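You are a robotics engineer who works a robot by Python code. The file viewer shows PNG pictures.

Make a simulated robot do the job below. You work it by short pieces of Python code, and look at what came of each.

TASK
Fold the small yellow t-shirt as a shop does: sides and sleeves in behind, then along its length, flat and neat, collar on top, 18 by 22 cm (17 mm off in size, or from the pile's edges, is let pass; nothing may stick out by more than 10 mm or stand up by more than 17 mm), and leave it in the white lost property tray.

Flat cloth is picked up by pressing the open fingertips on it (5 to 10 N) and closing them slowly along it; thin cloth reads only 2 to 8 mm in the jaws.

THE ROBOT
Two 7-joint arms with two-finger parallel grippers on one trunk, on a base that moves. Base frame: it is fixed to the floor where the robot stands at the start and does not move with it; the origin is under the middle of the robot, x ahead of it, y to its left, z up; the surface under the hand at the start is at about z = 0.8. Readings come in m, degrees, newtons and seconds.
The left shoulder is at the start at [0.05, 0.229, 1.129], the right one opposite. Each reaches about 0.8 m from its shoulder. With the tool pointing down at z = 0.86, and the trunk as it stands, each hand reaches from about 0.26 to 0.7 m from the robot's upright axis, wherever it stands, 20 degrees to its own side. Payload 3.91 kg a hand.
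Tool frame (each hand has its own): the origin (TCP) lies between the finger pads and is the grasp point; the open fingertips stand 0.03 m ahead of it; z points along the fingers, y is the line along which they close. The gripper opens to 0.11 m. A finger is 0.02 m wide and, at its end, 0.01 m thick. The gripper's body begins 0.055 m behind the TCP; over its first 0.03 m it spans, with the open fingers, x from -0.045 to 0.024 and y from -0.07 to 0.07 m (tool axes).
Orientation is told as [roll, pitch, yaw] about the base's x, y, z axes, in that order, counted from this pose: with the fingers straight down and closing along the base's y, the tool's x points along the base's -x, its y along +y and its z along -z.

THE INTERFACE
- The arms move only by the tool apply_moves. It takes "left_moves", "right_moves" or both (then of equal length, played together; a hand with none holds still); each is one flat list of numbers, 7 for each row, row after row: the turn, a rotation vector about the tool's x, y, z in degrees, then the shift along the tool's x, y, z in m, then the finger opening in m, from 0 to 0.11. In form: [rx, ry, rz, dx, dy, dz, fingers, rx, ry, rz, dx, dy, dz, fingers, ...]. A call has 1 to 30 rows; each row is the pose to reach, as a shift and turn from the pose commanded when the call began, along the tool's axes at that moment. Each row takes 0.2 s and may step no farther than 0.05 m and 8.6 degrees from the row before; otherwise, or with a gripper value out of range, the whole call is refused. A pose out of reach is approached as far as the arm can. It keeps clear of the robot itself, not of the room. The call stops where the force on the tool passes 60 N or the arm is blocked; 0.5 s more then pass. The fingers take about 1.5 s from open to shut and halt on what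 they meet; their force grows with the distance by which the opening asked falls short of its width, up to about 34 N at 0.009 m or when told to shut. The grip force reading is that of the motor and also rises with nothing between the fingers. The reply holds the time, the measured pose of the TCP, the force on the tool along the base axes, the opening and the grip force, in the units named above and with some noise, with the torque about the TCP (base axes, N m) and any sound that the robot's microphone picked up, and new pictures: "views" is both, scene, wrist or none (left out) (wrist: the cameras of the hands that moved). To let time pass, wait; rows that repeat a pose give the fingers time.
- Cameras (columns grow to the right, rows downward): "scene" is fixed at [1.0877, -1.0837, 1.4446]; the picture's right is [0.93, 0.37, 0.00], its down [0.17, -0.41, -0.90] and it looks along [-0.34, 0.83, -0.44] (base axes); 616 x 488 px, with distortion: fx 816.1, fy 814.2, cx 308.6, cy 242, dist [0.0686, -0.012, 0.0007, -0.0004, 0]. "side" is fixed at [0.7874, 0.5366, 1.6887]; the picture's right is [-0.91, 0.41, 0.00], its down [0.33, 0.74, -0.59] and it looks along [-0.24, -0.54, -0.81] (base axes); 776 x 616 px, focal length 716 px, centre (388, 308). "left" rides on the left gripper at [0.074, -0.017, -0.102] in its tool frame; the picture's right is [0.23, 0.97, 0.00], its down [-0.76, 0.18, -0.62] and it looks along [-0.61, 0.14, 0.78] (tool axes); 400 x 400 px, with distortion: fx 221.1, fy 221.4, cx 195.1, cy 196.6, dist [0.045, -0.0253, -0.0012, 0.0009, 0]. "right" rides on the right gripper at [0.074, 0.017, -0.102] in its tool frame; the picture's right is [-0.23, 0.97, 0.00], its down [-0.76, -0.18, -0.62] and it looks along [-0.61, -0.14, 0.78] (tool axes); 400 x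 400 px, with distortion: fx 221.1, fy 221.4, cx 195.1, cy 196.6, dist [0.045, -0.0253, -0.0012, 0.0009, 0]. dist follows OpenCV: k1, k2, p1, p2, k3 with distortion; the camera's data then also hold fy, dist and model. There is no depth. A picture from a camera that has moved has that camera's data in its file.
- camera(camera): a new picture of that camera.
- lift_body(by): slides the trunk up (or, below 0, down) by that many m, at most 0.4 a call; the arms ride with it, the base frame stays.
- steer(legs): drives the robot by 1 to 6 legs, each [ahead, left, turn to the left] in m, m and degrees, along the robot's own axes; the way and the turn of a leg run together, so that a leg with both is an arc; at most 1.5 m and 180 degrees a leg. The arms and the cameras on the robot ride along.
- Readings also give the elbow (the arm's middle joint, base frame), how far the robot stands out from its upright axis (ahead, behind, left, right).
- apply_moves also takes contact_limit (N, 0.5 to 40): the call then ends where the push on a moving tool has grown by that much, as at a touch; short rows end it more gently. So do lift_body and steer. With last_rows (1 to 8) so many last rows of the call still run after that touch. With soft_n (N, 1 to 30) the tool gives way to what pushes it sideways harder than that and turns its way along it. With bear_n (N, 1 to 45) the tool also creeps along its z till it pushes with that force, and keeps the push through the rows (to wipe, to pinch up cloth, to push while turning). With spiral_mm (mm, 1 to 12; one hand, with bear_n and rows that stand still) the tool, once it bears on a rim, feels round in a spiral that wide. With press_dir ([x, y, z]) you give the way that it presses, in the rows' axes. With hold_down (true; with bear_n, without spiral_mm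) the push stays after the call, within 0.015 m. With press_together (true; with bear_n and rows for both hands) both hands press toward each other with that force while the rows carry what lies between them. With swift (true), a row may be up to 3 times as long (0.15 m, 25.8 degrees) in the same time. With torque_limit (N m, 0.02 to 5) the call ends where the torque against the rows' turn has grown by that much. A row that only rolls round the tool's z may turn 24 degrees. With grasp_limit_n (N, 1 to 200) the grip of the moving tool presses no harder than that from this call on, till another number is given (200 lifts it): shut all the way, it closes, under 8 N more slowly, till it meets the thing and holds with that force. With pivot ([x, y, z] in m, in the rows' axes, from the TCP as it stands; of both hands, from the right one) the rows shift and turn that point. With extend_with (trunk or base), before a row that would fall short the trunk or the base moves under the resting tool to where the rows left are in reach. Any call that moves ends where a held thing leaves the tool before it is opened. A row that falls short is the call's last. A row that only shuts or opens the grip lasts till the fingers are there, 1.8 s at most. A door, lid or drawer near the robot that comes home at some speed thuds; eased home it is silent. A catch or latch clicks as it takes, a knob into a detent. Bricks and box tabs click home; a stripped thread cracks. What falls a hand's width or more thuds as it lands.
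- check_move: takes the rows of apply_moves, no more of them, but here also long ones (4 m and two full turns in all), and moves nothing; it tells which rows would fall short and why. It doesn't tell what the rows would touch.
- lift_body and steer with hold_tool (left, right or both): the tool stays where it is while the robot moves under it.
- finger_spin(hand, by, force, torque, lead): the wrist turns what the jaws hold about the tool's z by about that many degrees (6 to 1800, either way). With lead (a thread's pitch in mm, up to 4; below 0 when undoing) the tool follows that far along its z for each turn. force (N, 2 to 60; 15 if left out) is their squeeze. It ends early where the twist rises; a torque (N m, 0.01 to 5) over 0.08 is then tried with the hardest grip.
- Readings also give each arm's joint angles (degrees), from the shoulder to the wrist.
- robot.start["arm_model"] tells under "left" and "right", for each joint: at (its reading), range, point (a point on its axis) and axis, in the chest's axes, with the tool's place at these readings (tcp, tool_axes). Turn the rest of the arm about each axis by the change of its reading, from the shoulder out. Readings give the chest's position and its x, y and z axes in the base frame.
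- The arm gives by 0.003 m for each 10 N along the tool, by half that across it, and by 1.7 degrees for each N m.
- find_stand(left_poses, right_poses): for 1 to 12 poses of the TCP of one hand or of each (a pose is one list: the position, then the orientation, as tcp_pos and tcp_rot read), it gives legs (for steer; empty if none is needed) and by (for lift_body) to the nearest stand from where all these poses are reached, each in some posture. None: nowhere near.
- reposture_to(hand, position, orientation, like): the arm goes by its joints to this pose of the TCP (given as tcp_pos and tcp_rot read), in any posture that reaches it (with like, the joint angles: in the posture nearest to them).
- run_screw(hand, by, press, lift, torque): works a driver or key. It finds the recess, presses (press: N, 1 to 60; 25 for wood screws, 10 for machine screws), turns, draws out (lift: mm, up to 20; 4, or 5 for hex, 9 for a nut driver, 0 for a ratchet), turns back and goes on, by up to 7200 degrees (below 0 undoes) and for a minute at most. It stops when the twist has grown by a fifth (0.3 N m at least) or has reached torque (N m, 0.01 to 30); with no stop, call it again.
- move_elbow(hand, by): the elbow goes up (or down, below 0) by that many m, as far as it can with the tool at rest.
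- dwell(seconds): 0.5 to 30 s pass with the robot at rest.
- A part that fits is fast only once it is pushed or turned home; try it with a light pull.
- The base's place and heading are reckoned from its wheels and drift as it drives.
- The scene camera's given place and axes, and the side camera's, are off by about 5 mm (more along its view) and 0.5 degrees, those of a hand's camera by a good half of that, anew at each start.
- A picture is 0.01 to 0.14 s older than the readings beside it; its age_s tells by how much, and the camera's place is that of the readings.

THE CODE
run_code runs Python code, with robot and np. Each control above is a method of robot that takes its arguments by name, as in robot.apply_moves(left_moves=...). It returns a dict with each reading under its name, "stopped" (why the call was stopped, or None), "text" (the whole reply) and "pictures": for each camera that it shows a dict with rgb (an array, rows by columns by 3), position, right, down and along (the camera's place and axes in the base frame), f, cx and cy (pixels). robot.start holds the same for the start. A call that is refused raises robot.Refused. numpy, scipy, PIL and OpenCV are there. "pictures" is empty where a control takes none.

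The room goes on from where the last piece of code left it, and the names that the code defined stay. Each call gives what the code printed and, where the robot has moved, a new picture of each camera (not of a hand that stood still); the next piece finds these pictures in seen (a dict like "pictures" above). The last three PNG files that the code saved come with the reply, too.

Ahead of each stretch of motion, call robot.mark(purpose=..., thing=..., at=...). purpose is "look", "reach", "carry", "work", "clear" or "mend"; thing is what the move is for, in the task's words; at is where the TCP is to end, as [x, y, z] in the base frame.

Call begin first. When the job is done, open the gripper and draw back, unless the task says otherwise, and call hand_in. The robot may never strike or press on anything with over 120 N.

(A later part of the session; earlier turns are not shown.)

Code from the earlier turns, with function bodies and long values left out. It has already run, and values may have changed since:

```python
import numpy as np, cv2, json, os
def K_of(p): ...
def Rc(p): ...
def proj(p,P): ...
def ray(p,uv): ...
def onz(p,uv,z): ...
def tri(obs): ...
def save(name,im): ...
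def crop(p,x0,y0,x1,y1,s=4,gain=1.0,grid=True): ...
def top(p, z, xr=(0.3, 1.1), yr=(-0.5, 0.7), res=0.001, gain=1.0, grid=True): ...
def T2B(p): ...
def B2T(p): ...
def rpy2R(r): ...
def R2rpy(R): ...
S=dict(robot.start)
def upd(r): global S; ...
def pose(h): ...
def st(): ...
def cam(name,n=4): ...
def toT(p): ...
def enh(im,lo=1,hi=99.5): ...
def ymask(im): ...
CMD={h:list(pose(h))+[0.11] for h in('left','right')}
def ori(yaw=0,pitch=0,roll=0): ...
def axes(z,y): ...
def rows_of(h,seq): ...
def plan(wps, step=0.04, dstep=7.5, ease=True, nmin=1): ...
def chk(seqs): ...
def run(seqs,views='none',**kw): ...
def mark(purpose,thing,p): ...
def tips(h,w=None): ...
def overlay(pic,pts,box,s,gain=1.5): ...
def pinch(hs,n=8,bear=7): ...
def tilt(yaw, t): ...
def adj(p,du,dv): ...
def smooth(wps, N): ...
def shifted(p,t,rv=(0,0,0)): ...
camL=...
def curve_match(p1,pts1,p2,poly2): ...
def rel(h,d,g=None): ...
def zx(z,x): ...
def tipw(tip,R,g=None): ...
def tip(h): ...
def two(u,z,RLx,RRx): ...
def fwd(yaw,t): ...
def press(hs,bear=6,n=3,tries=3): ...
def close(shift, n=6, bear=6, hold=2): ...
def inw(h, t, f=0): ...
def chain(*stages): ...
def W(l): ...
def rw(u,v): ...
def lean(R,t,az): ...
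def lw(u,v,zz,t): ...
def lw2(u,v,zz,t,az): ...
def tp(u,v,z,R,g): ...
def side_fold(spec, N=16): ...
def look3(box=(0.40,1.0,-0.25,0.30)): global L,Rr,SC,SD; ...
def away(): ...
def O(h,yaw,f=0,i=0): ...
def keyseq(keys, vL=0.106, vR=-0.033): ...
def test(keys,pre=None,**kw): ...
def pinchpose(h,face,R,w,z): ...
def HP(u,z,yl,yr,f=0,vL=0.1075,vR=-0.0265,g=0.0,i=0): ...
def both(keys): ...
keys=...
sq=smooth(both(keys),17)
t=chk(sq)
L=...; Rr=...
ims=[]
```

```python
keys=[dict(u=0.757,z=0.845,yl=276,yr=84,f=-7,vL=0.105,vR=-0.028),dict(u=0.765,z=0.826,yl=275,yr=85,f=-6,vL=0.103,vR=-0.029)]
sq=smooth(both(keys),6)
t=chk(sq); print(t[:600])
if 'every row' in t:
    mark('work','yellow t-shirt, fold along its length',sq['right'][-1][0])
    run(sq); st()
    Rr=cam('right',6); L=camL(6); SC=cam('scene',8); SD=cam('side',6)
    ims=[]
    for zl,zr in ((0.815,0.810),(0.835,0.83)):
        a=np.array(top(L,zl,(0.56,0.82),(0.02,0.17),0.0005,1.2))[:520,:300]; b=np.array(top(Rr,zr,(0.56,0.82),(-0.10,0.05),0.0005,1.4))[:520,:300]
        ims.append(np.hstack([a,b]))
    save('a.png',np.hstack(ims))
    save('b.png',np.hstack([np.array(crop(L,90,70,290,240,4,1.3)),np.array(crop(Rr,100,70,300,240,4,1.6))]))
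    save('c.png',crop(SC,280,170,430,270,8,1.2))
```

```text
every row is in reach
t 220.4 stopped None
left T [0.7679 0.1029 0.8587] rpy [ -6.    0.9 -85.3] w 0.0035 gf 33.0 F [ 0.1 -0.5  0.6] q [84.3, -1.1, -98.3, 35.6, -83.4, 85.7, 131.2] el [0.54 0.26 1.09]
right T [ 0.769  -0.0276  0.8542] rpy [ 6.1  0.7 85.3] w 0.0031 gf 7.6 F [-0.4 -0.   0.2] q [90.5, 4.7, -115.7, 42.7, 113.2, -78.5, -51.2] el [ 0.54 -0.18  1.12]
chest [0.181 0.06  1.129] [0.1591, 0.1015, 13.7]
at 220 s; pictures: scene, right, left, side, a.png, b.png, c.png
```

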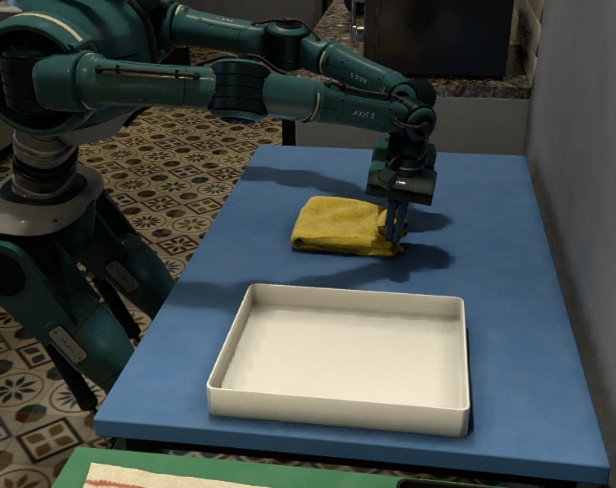

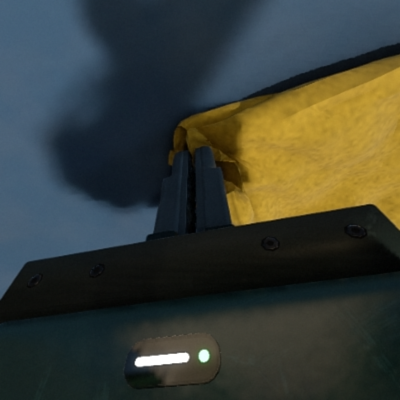

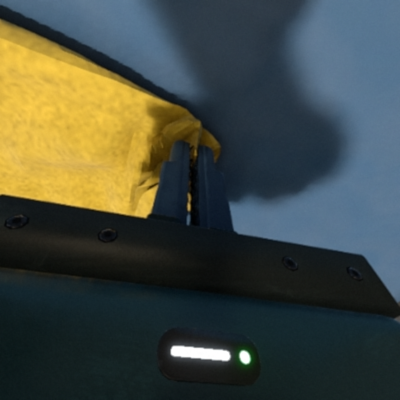

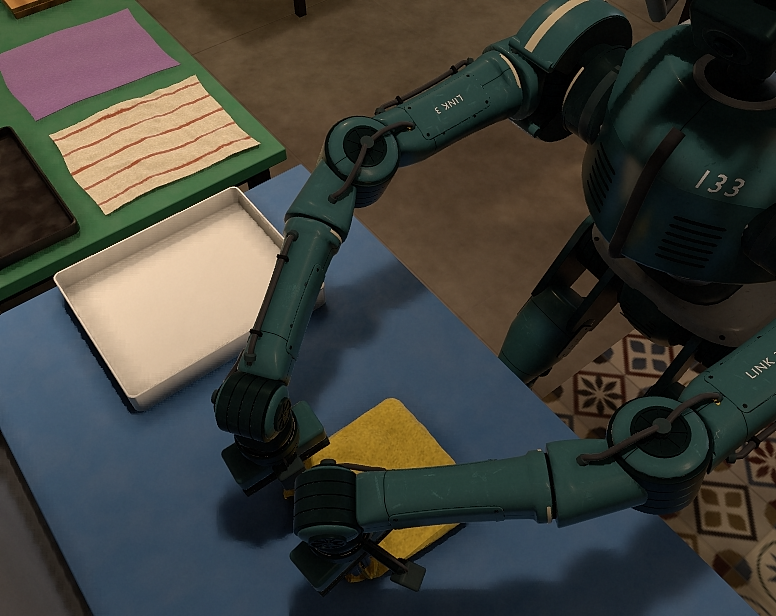

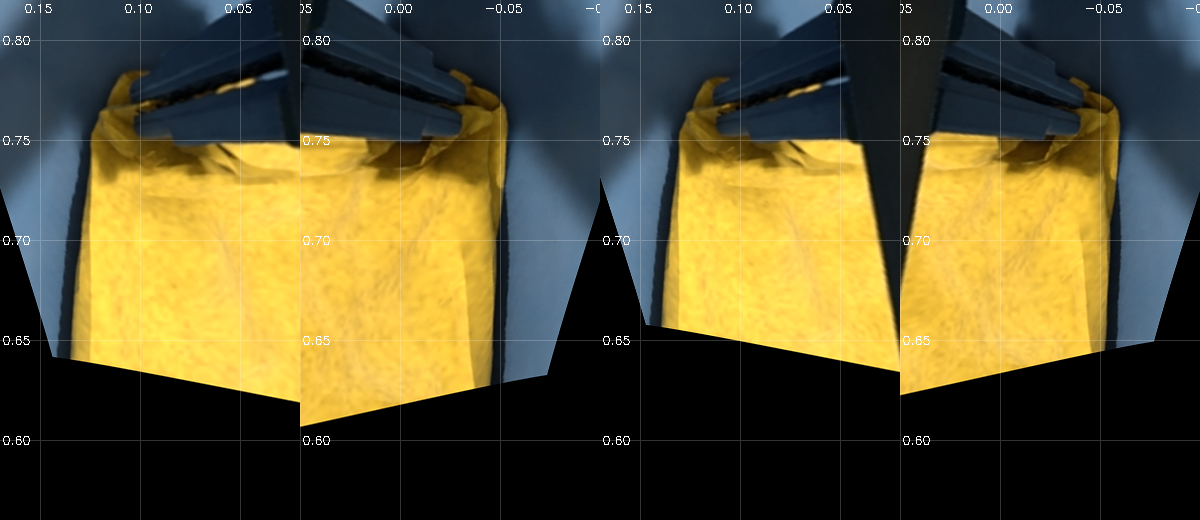

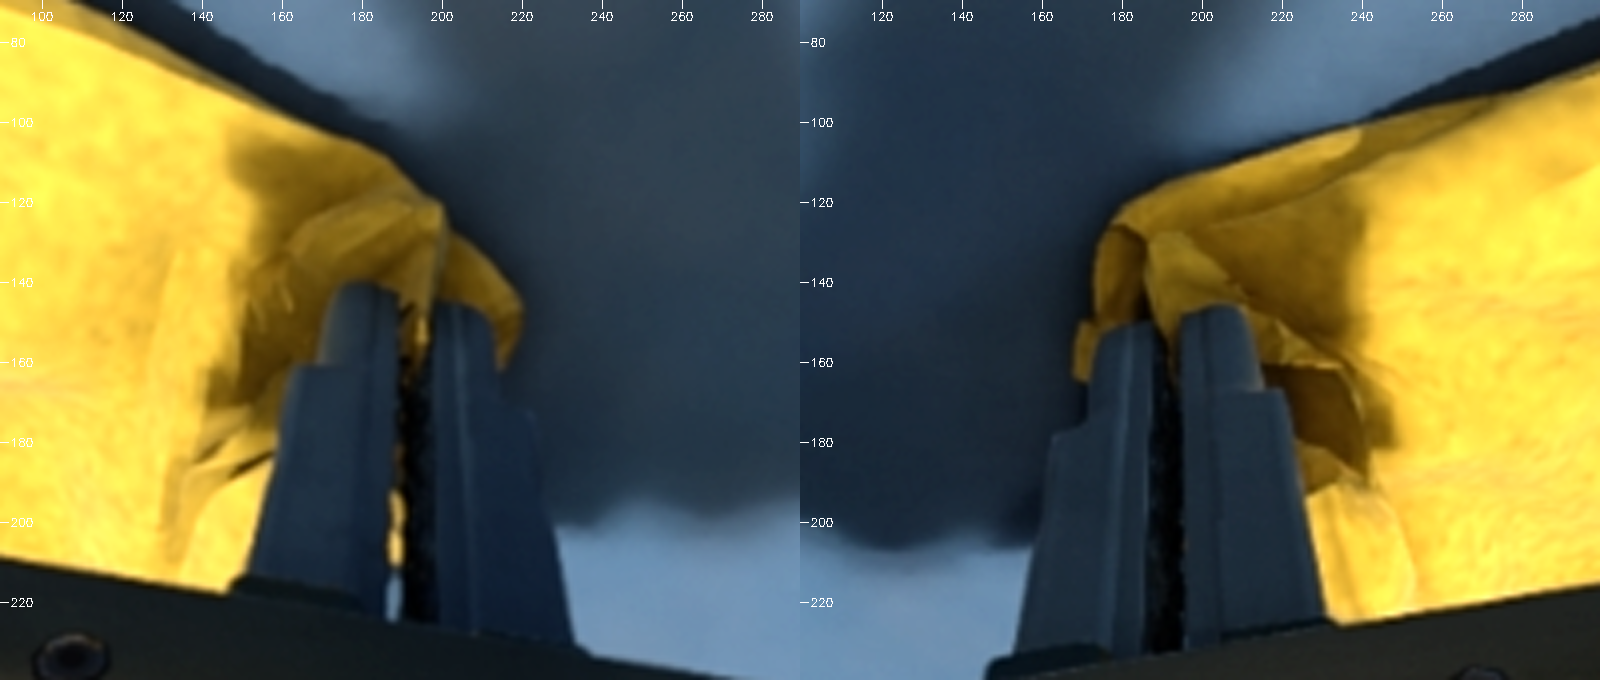

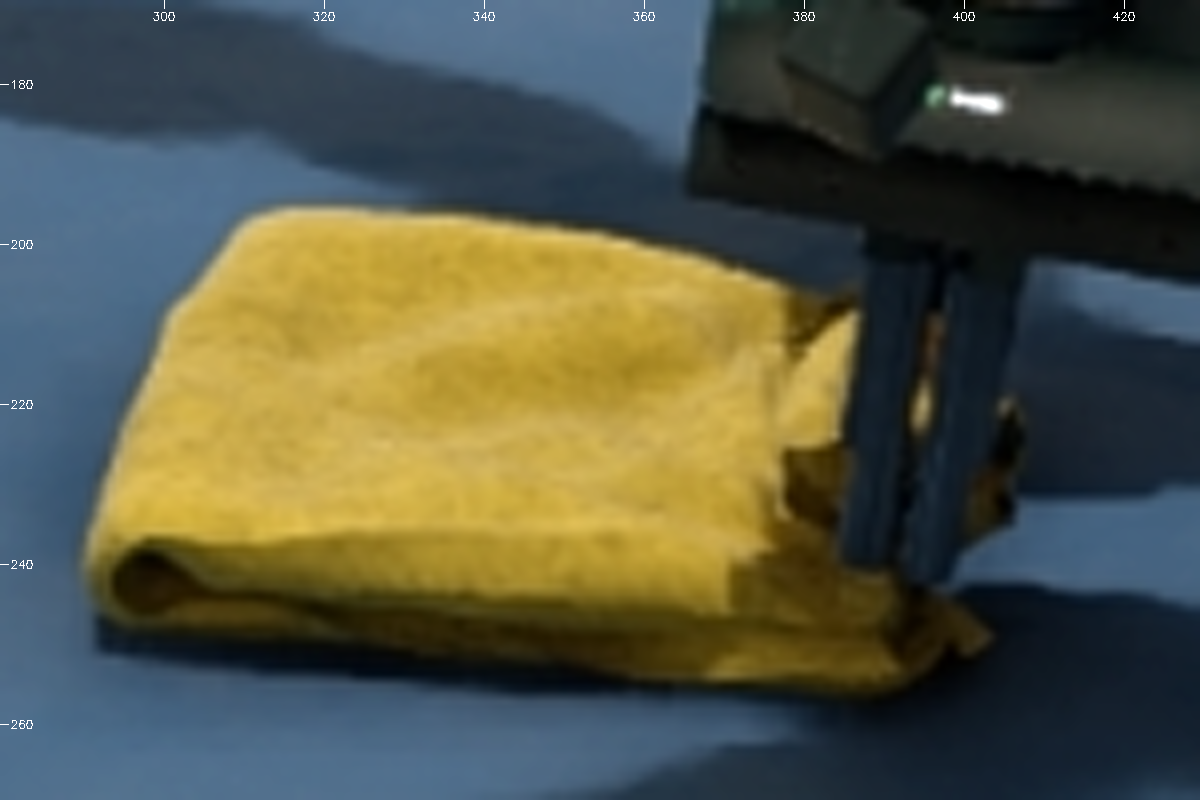

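```python
K=lambda u,z,f,g,yl=273,yr=87: dict(u=u,z=z,yl=yl,yr=yr,f=f,vL=0.103,vR=-0.029,g=g)
rel_rows=both([K(0.771,0.826,-5,0.012),K(0.778,0.826,-3,0.026),K(0.781,0.827,-2,0.030),K(0.786,0.831,-1,0.032),K(0.788,0.842,0,0.036),K(0.783,0.858,0,0.044),K(0.775,0.868,0,0.05),K(0.771,0.870,0,0.052)])
t=chk(rel_rows); print(t[:600])
if 'every row' in t:
    mark('clear','hem of the yellow t-shirt',rel_rows['right'][-1][0])
    run(rel_rows); st()
    Rr=cam('right',8); L=camL(8); SC=cam('scene',8); SD=cam('side',6)
    ims=[]
    for zl,zr in ((0.815,0.810),(0.835,0.83)):
        a=np.array(top(L,zl,(0.56,0.82),(0.02,0.17),0.0005,1.2))[:520,:300]; b=np.array(top(Rr,zr,(0.56,0.82),(-0.10,0.05),0.0005,1.4))[:520,:300]
        ims.append(np.hstack([a,b]))
    save('a.png',np.hstack(ims))
    save('b.png',np.hstack([np.array(crop(L,90,70,290,240,4,1.3)),np.array(crop(Rr,100,70,300,240,4,1.6))]))
    save('c.png',crop(SC,280,170,430,270,8,1.2))
```

```text
every row is in reach
t 222.6 stopped None
left T [0.7716 0.1023 0.9031] rpy [  0.    0.4 -87. ] w 0.0526 gf 0.0 F [ 0.2 -0.3  0. ] q [89.5, 4.3, -98.1, 48.1, -85.1, 83.9, 136.6] el [0.54 0.29 1.12]
right T [ 0.7716 -0.0284  0.898 ] rpy [ 0.2  0.1 87.3] w 0.0526 gf 0.1 F [-0.4  0.2 -0.2] q [97.4, 9.4, -116.2, 54.3, 111.2, -74.8, -47.0] el [ 0.54 -0.2   1.16]
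chest [0.181 0.06  1.13 ] [0.1591, 0.1015, 13.7]
at 223 s; pictures: scene, right, left, side, a.png, b.png, c.png
```

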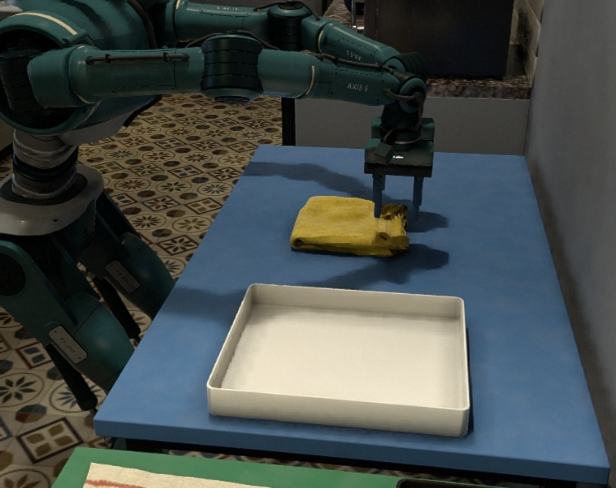

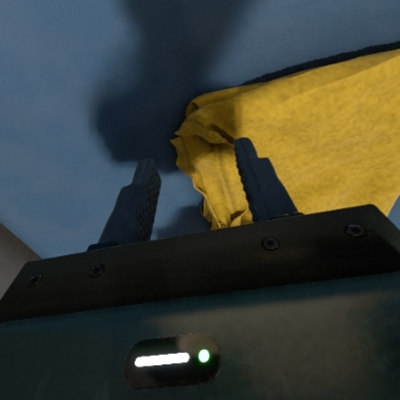

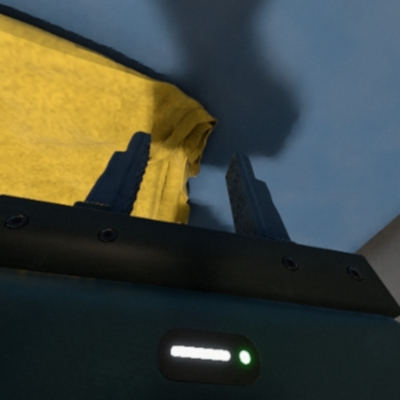

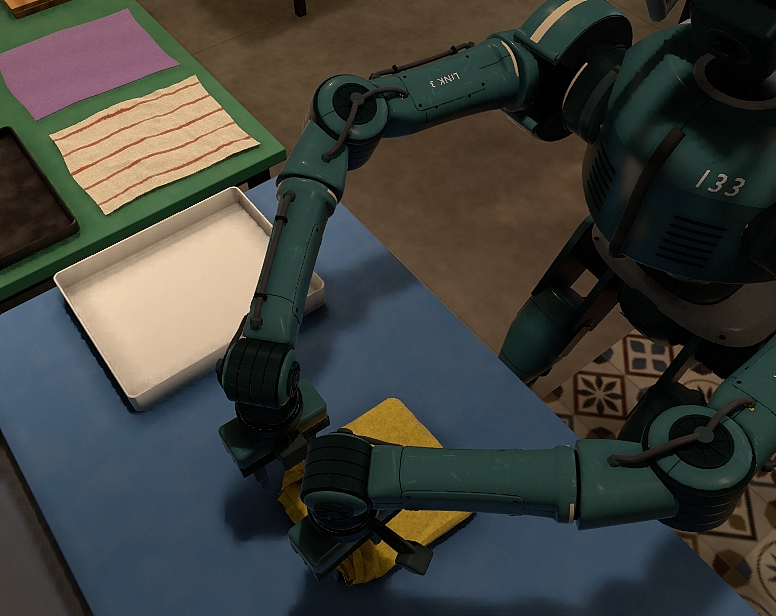

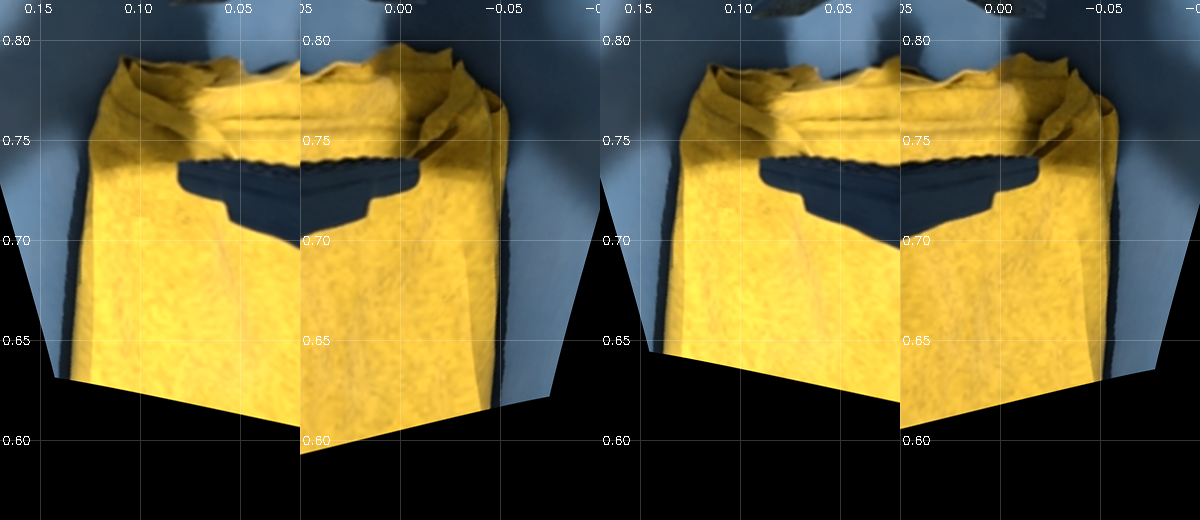

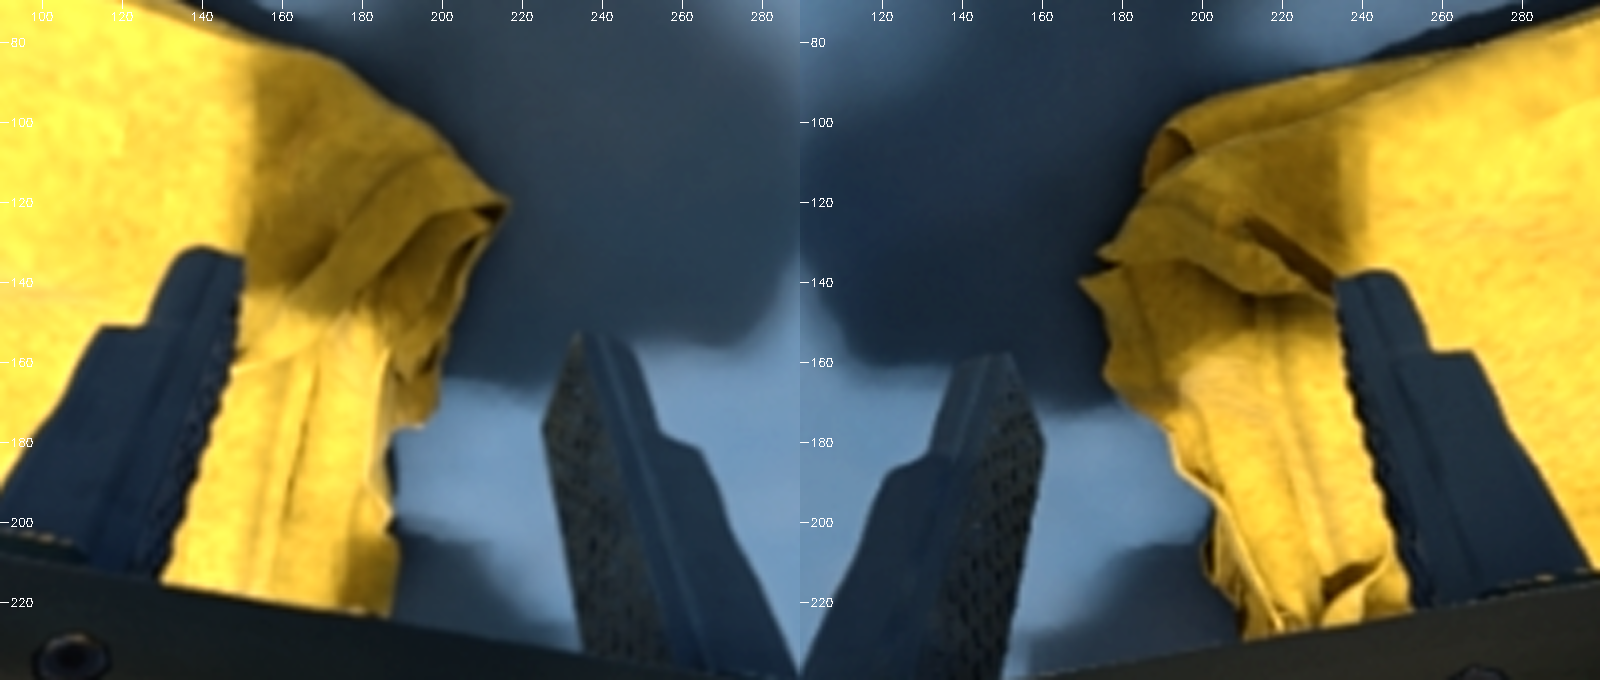

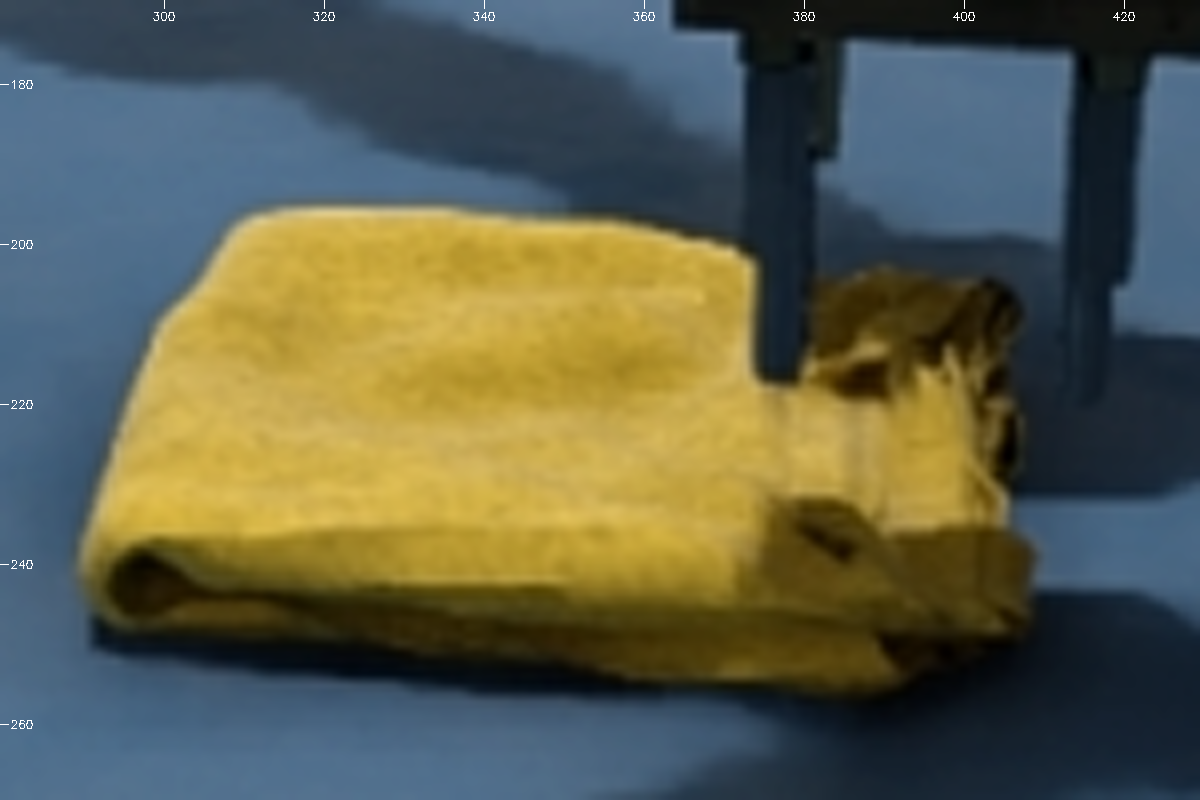

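```python
def facepose(h,face,yaw,t,w):
    R=lean(ori(yaw),-t,0); d=R[:,1]*np.sign(R[0,1])   # from near finger to far finger
    c=np.array(face)+d*w/2
    return tp(c[0],c[1],c[2],R,w)
vL,vR=0.102,-0.032; uF=0.748; w0=0.057
def FP(z,t,w,u=uF): return {'left':facepose('left',(u,vL,z+0.005),272,t,w),'right':facepose('right',(u,vR,z),88,t,w)}
a=FP(0.842,5,w0); b=FP(0.812,6,w0)
sq=smooth({h:[a[h],b[h]] for h in a},8)
full={h:sq[h]+[FP(0.807,6+4*min(1,k/3),w0*(1-k/6))[h] for k in range(0,7)] for h in sq}
t=chk(full); print(t[:600])
if 'every row' in t:
    mark('reach','open end of the folded yellow t-shirt',b['right'][0])
    run(sq); press(['left','right'],6,3); st()
    Rr=cam('right',6); L=camL(6); SC=cam('scene',8)
    print(tips('left').round(4)); print(tips('right').round(4))
    save('b.png',np.hstack([np.array(crop(L,90,70,290,240,4,1.4)),np.array(crop(Rr,100,70,300,240,4,1.7))]))
    save('c.png',crop(SC,280,170,430,270,8,1.3))
```

```text
every row is in reach
press {'left': (np.float64(0.8385), array([-0.1, -0.2,  6.3])), 'right': (np.float64(0.8332), array([0.7, 0.6, 4.6]))}
t 227.0 stopped None
left T [0.7794 0.1035 0.8385] rpy [ -6.3   0.3 -87.9] w 0.0569 gf 0.0 F [-0.1 -0.2  6.3] q [81.1, -8.4, -98.2, 19.2, -83.4, 85.1, 119.6] el [0.53 0.22 1.08]
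right T [ 0.779  -0.0323  0.8332] rpy [ 6.2  0.4 88.3] w 0.0558 gf 0.1 F [0.7 0.6 4.6] q [86.1, 1.6, -114.1, 33.5, 111.4, -79.1, -58.9] el [ 0.54 -0.16  1.1 ]
chest [0.181 0.06  1.13 ] [0.1591, 0.1015, 13.7]
[[0.7482 0.0925 0.8118]
 [0.7475 0.1125 0.8119]
 [0.7383 0.0921 0.8128]
 [0.7375 0.1121 0.813 ]
 [0.8047 0.0946 0.8055]
 [0.804  0.1146 0.8056]
 [0.8146 0.0949 0.8044]
 [0.8139 0.1149 0.8045]]
[[ 0.8037 -0.0233  0.8003]
 [ 0.8032 -0.0433  0.8004]
 [ 0.8137 -0.0236  0.7992]
 [ 0.8131 -0.0436  0.7994]
 [ 0.7483 -0.0216  0.8063]
 [ 0.7477 -0.0416  0.8065]
 [ 0.7384 -0.0213  0.8074]
 [ 0.7378 -0.0413  0.8075]]
at 227 s; pictures: scene, right, left, side, b.png, c.png
```

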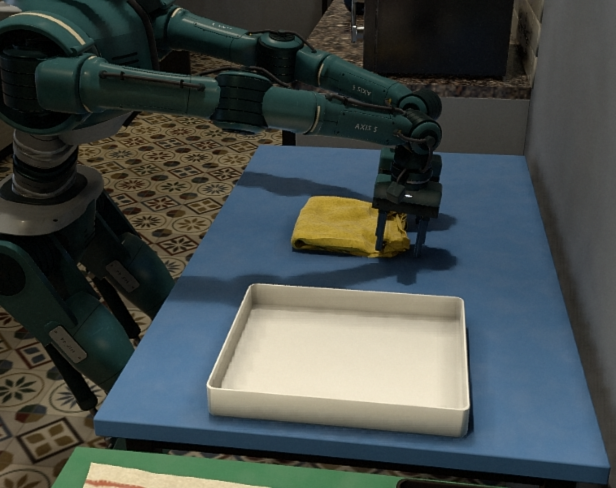

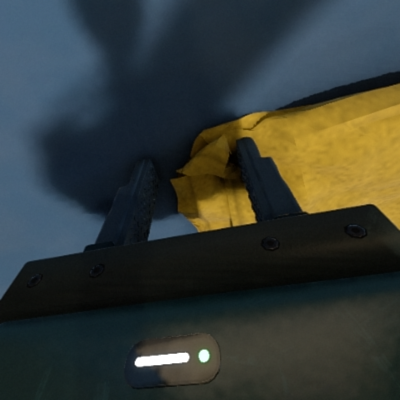

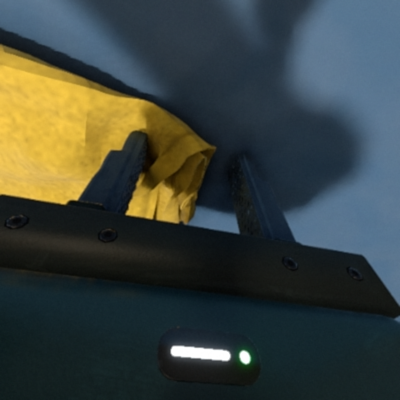

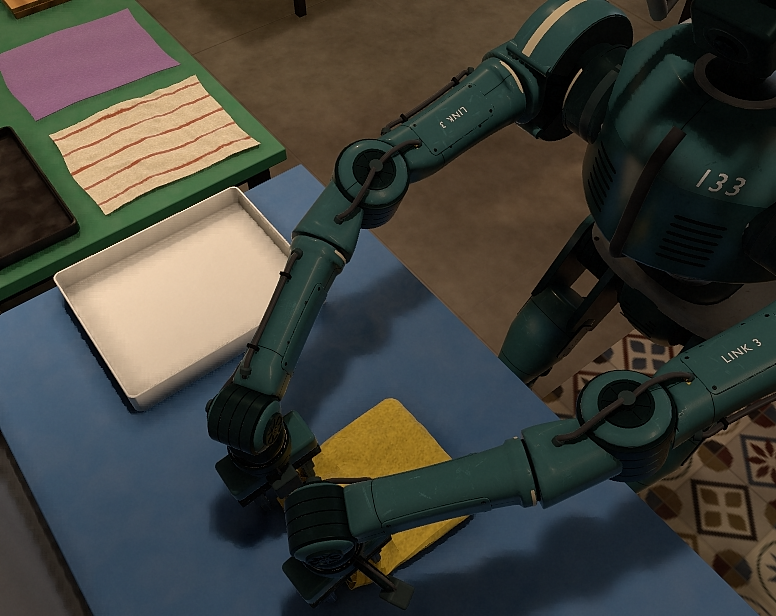

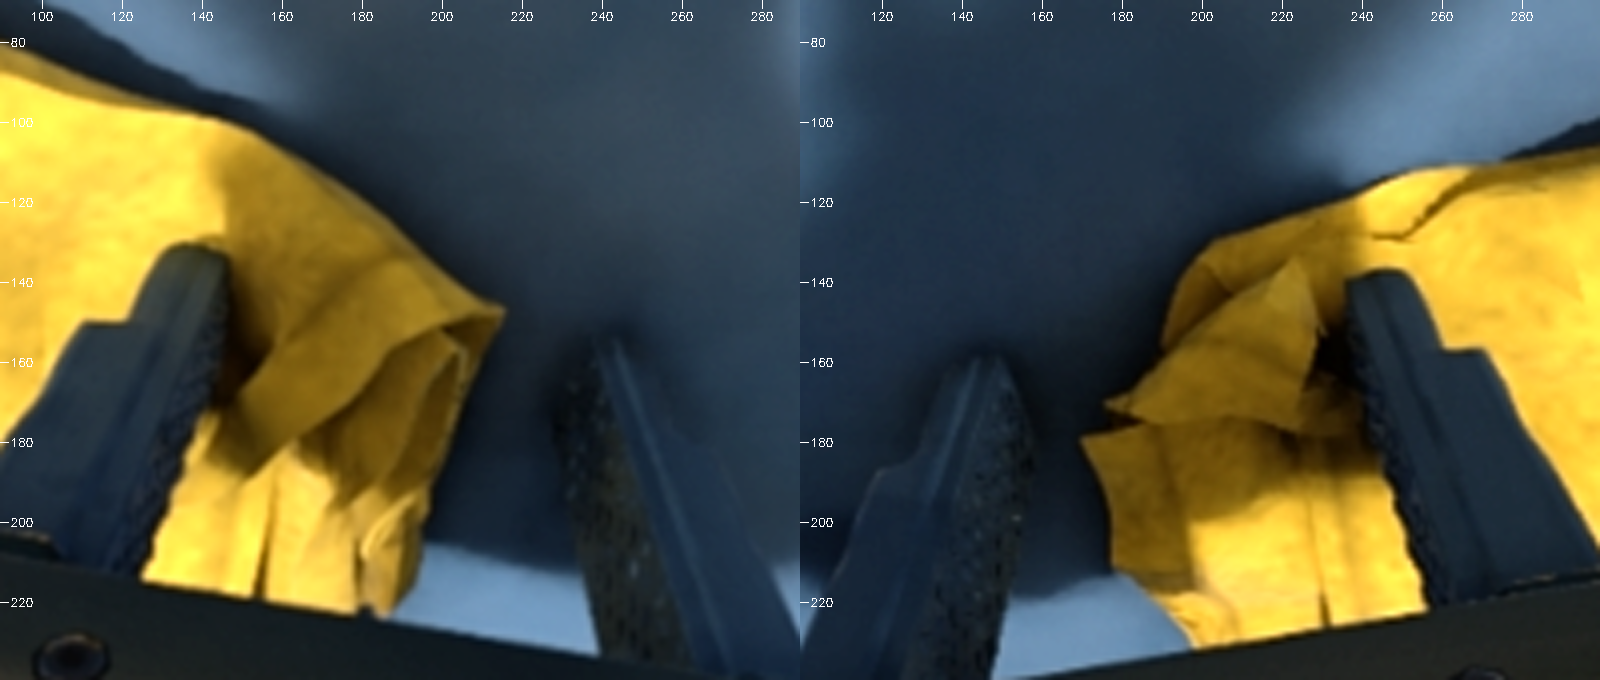

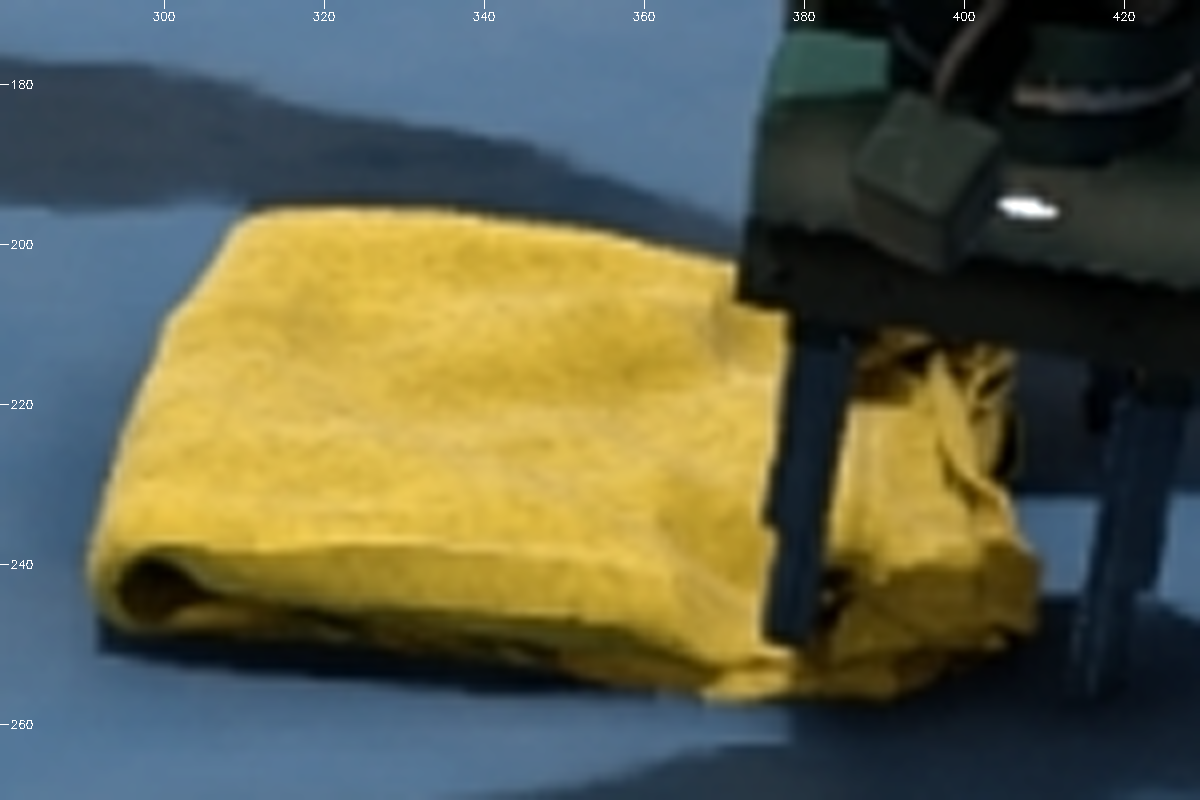

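```python
zL=tips('left')[0:2,2].mean()-0.005; zR=tips('right')[4:6,2].mean()
rows={'left':[],'right':[]}
for k in list(range(1,8))+[7]:
    t=6+4*min(1,k/4); w=w0*(1-k/7); dz=-0.001*min(1,k/4)
    rows['left'].append(FP(zL+dz,t,max(w,0.004))['left'][:2]+(w,)); rows['right'].append(FP(zR+dz,t,max(w,0.004))['right'][:2]+(w,))
run(rows,bear_n=6); st()
R1=cam('right',4); L1=camL(4)
mark('carry','folded yellow t-shirt',CMD['right'][0]+[-0.01,0,0.05])
up={h:[(CMD[h][0]+[-0.002,0,0.02],CMD[h][1],0.0),(CMD[h][0]+[-0.012,0,0.05],lean(ori(272 if h=='left' else 88),-5,0),0.0)] for h in ('left','right')}
run(smooth(up,6)); st()
Rr=cam('right',6); L=camL(6); SC=cam('scene',8)
save('a.png',np.hstack([np.array(crop(L1,90,70,290,240,4,1.4)),np.array(crop(R1,100,70,300,240,4,1.7))]))
save('b.png',np.hstack([np.array(crop(L,90,70,290,240,4,1.4)),np.array(crop(Rr,100,70,300,240,4,1.7))]))
save('c.png',crop(SC,280,160,430,270,8,1.3))
```

```text
t 229.4 stopped None
left T [0.7562 0.1018 0.8424] rpy [ -9.6   0.3 -88.2] w 0.0062 gf 21.1 F [ 1.5 -0.5  5.9] q [82.0, -2.4, -97.8, 32.6, -82.5, 87.3, 126.5] el [0.54 0.26 1.08]
right T [ 0.756  -0.0321  0.8346] rpy [ 9.7  0.2 87.7] w 0.0066 gf 26.9 F [0.5 0.4 5.4] q [87.1, 5.3, -113.1, 41.7, 111.7, -80.5, -54.6] el [ 0.54 -0.18  1.11]
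chest [0.181 0.06  1.13 ] [0.1591, 0.1015, 13.7]
t 231.4 stopped None
left T [0.744  0.1018 0.8897] rpy [ -5.4   0.4 -88. ] w 0.0062 gf 20.2 F [ 0.1 -0.7 -0.1] q [87.8, 6.1, -97.2, 52.3, -83.4, 86.7, 137.8] el [0.54 0.3  1.12]
right T [ 0.7442 -0.0322  0.8823] rpy [ 5.2  0.2 88.1] w 0.0066 gf 26.8 F [-0.3  0.2 -0.2] q [94.4, 12.5, -111.8, 58.8, 108.6, -78.5, -45.5] el [ 0.54 -0.22  1.15]
chest [0.181 0.06  1.13 ] [0.1591, 0.1015, 13.7]
at 232 s; pictures: scene, right, left, side, a.png, b.png, c.png
```

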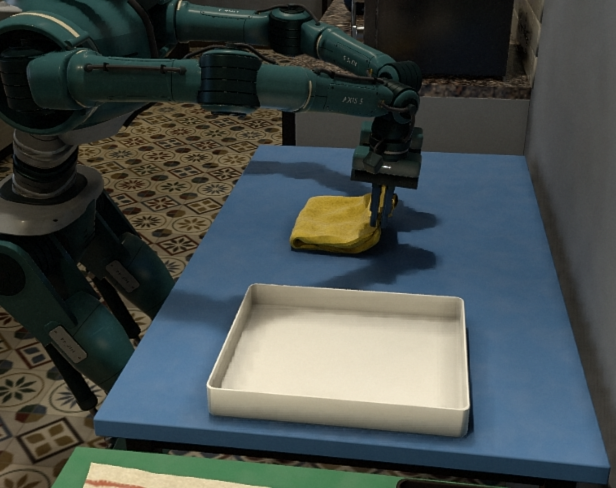

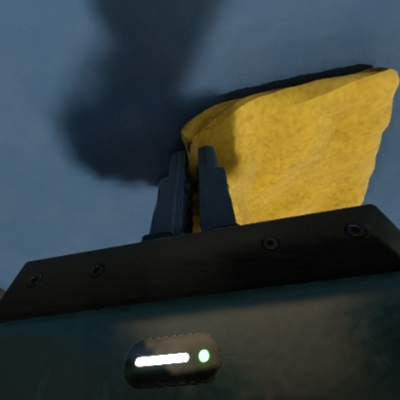

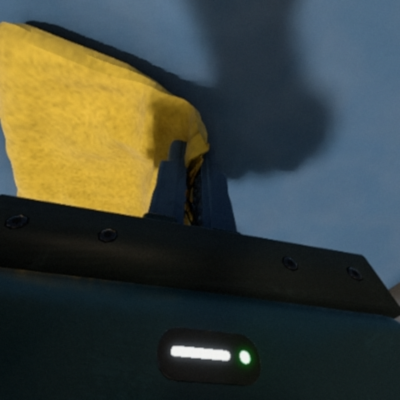

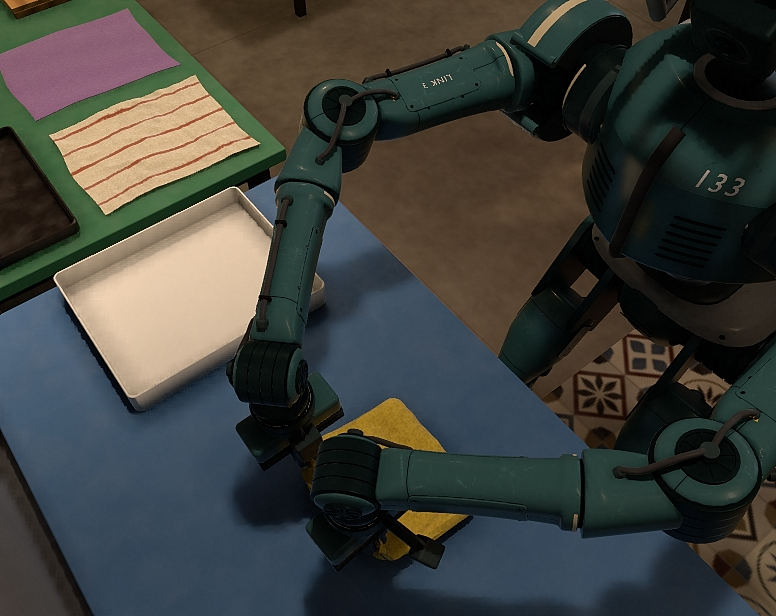

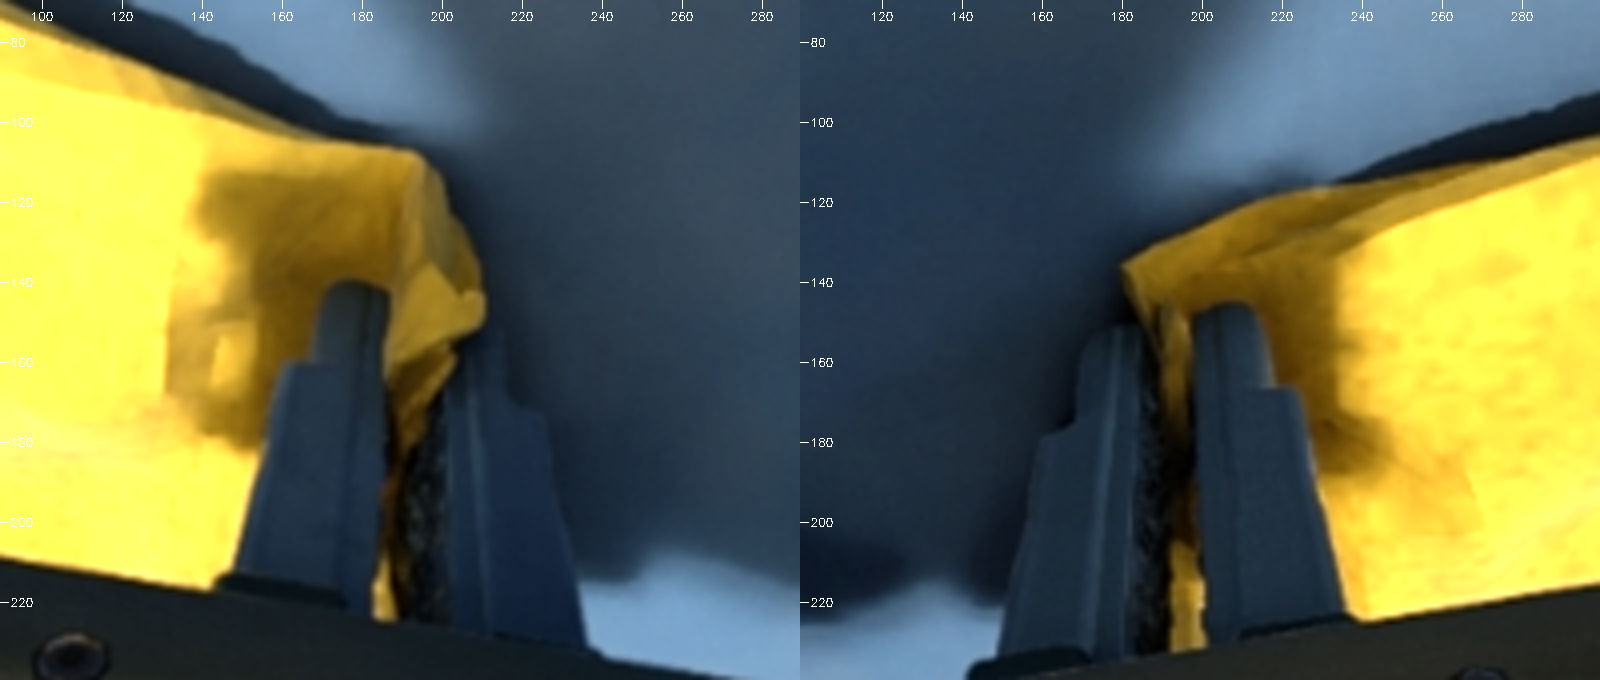

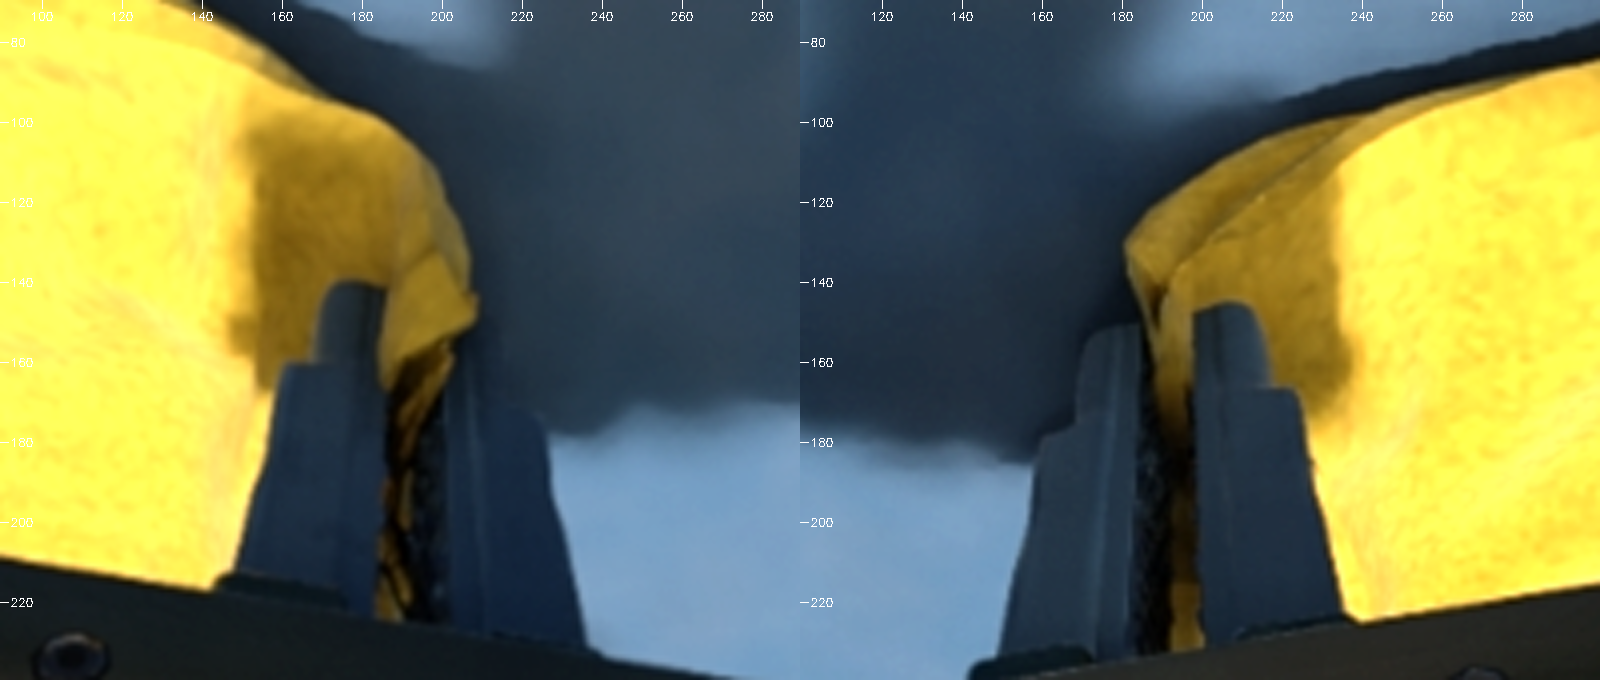

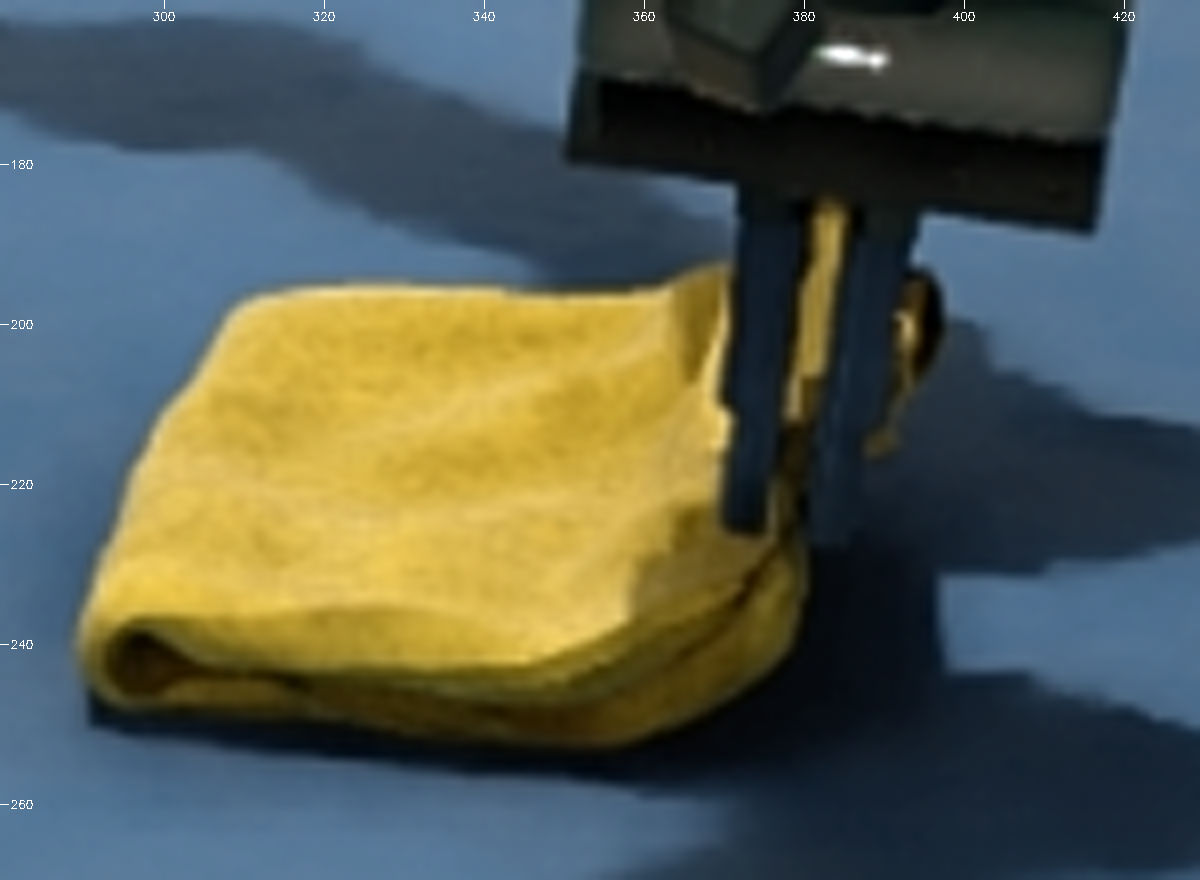

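```python
for k in S:
    if 'stands' in k or 'extent' in k or 'base' in k: print(k,S[k])
print('green corner',onz(SD,(286,151),0.80).round(3),'blue corner',onz(SD,(303,165),0.80).round(3))
K=lambda u,z,f,g=0.0,yl=272,yr=88,dv=0: dict(u=u,z=z,yl=yl,yr=yr,f=f,vL=0.1018+dv,vR=-0.0322+dv,g=g)
sq=smooth(both([K(0.722,0.91,-1),K(0.70,0.975,3),K(0.695,1.03,7),K(0.705,1.06,10)]),14)
t=chk(sq); print(t[:500])
if 'every row' in t:
    mark('carry','folded yellow t-shirt',sq['right'][-1][0])
    run(sq); st()
    Rr=cam('right',6); L=camL(6); SC=cam('scene',8); SD=cam('side',6)
    save('b.png',np.hstack([np.array(crop(L,0,0,400,280,2,1.2)),np.array(crop(Rr,0,0,400,280,2,1.4))]))
    save('c.png',crop(SC,300,60,460,260,5,1.3))
```

```text
stands out [0.63, 0.3, 0.31, 0.35]
green corner [[ 0.423 -0.581  0.8  ]] blue corner [[ 0.419 -0.53   0.8  ]]
every row is in reach
t 235.0 stopped None
left T [0.7001 0.101  1.0924] rpy [  9.7   0.1 -88.1] w 0.0062 gf 20.3 F [ 0.1 -0.6 -0.2] q [108.7, 16.1, -89.6, 78.1, -82.4, 94.9, 154.3] el [0.52 0.36 1.23]
right T [ 0.7005 -0.0313  1.087 ] rpy [-9.5 -0.3 88.3] w 0.0062 gf 26.1 F [-0.4  0.2 -0.4] q [119.7, 22.9, -106.8, 83.7, 109.5, -83.7, -31.3] el [ 0.49 -0.27  1.27]
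chest [0.181 0.06  1.13 ] [0.1591, 0.1015, 13.7]
at 237 s; pictures: scene, right, left, side, b.png, c.png
```

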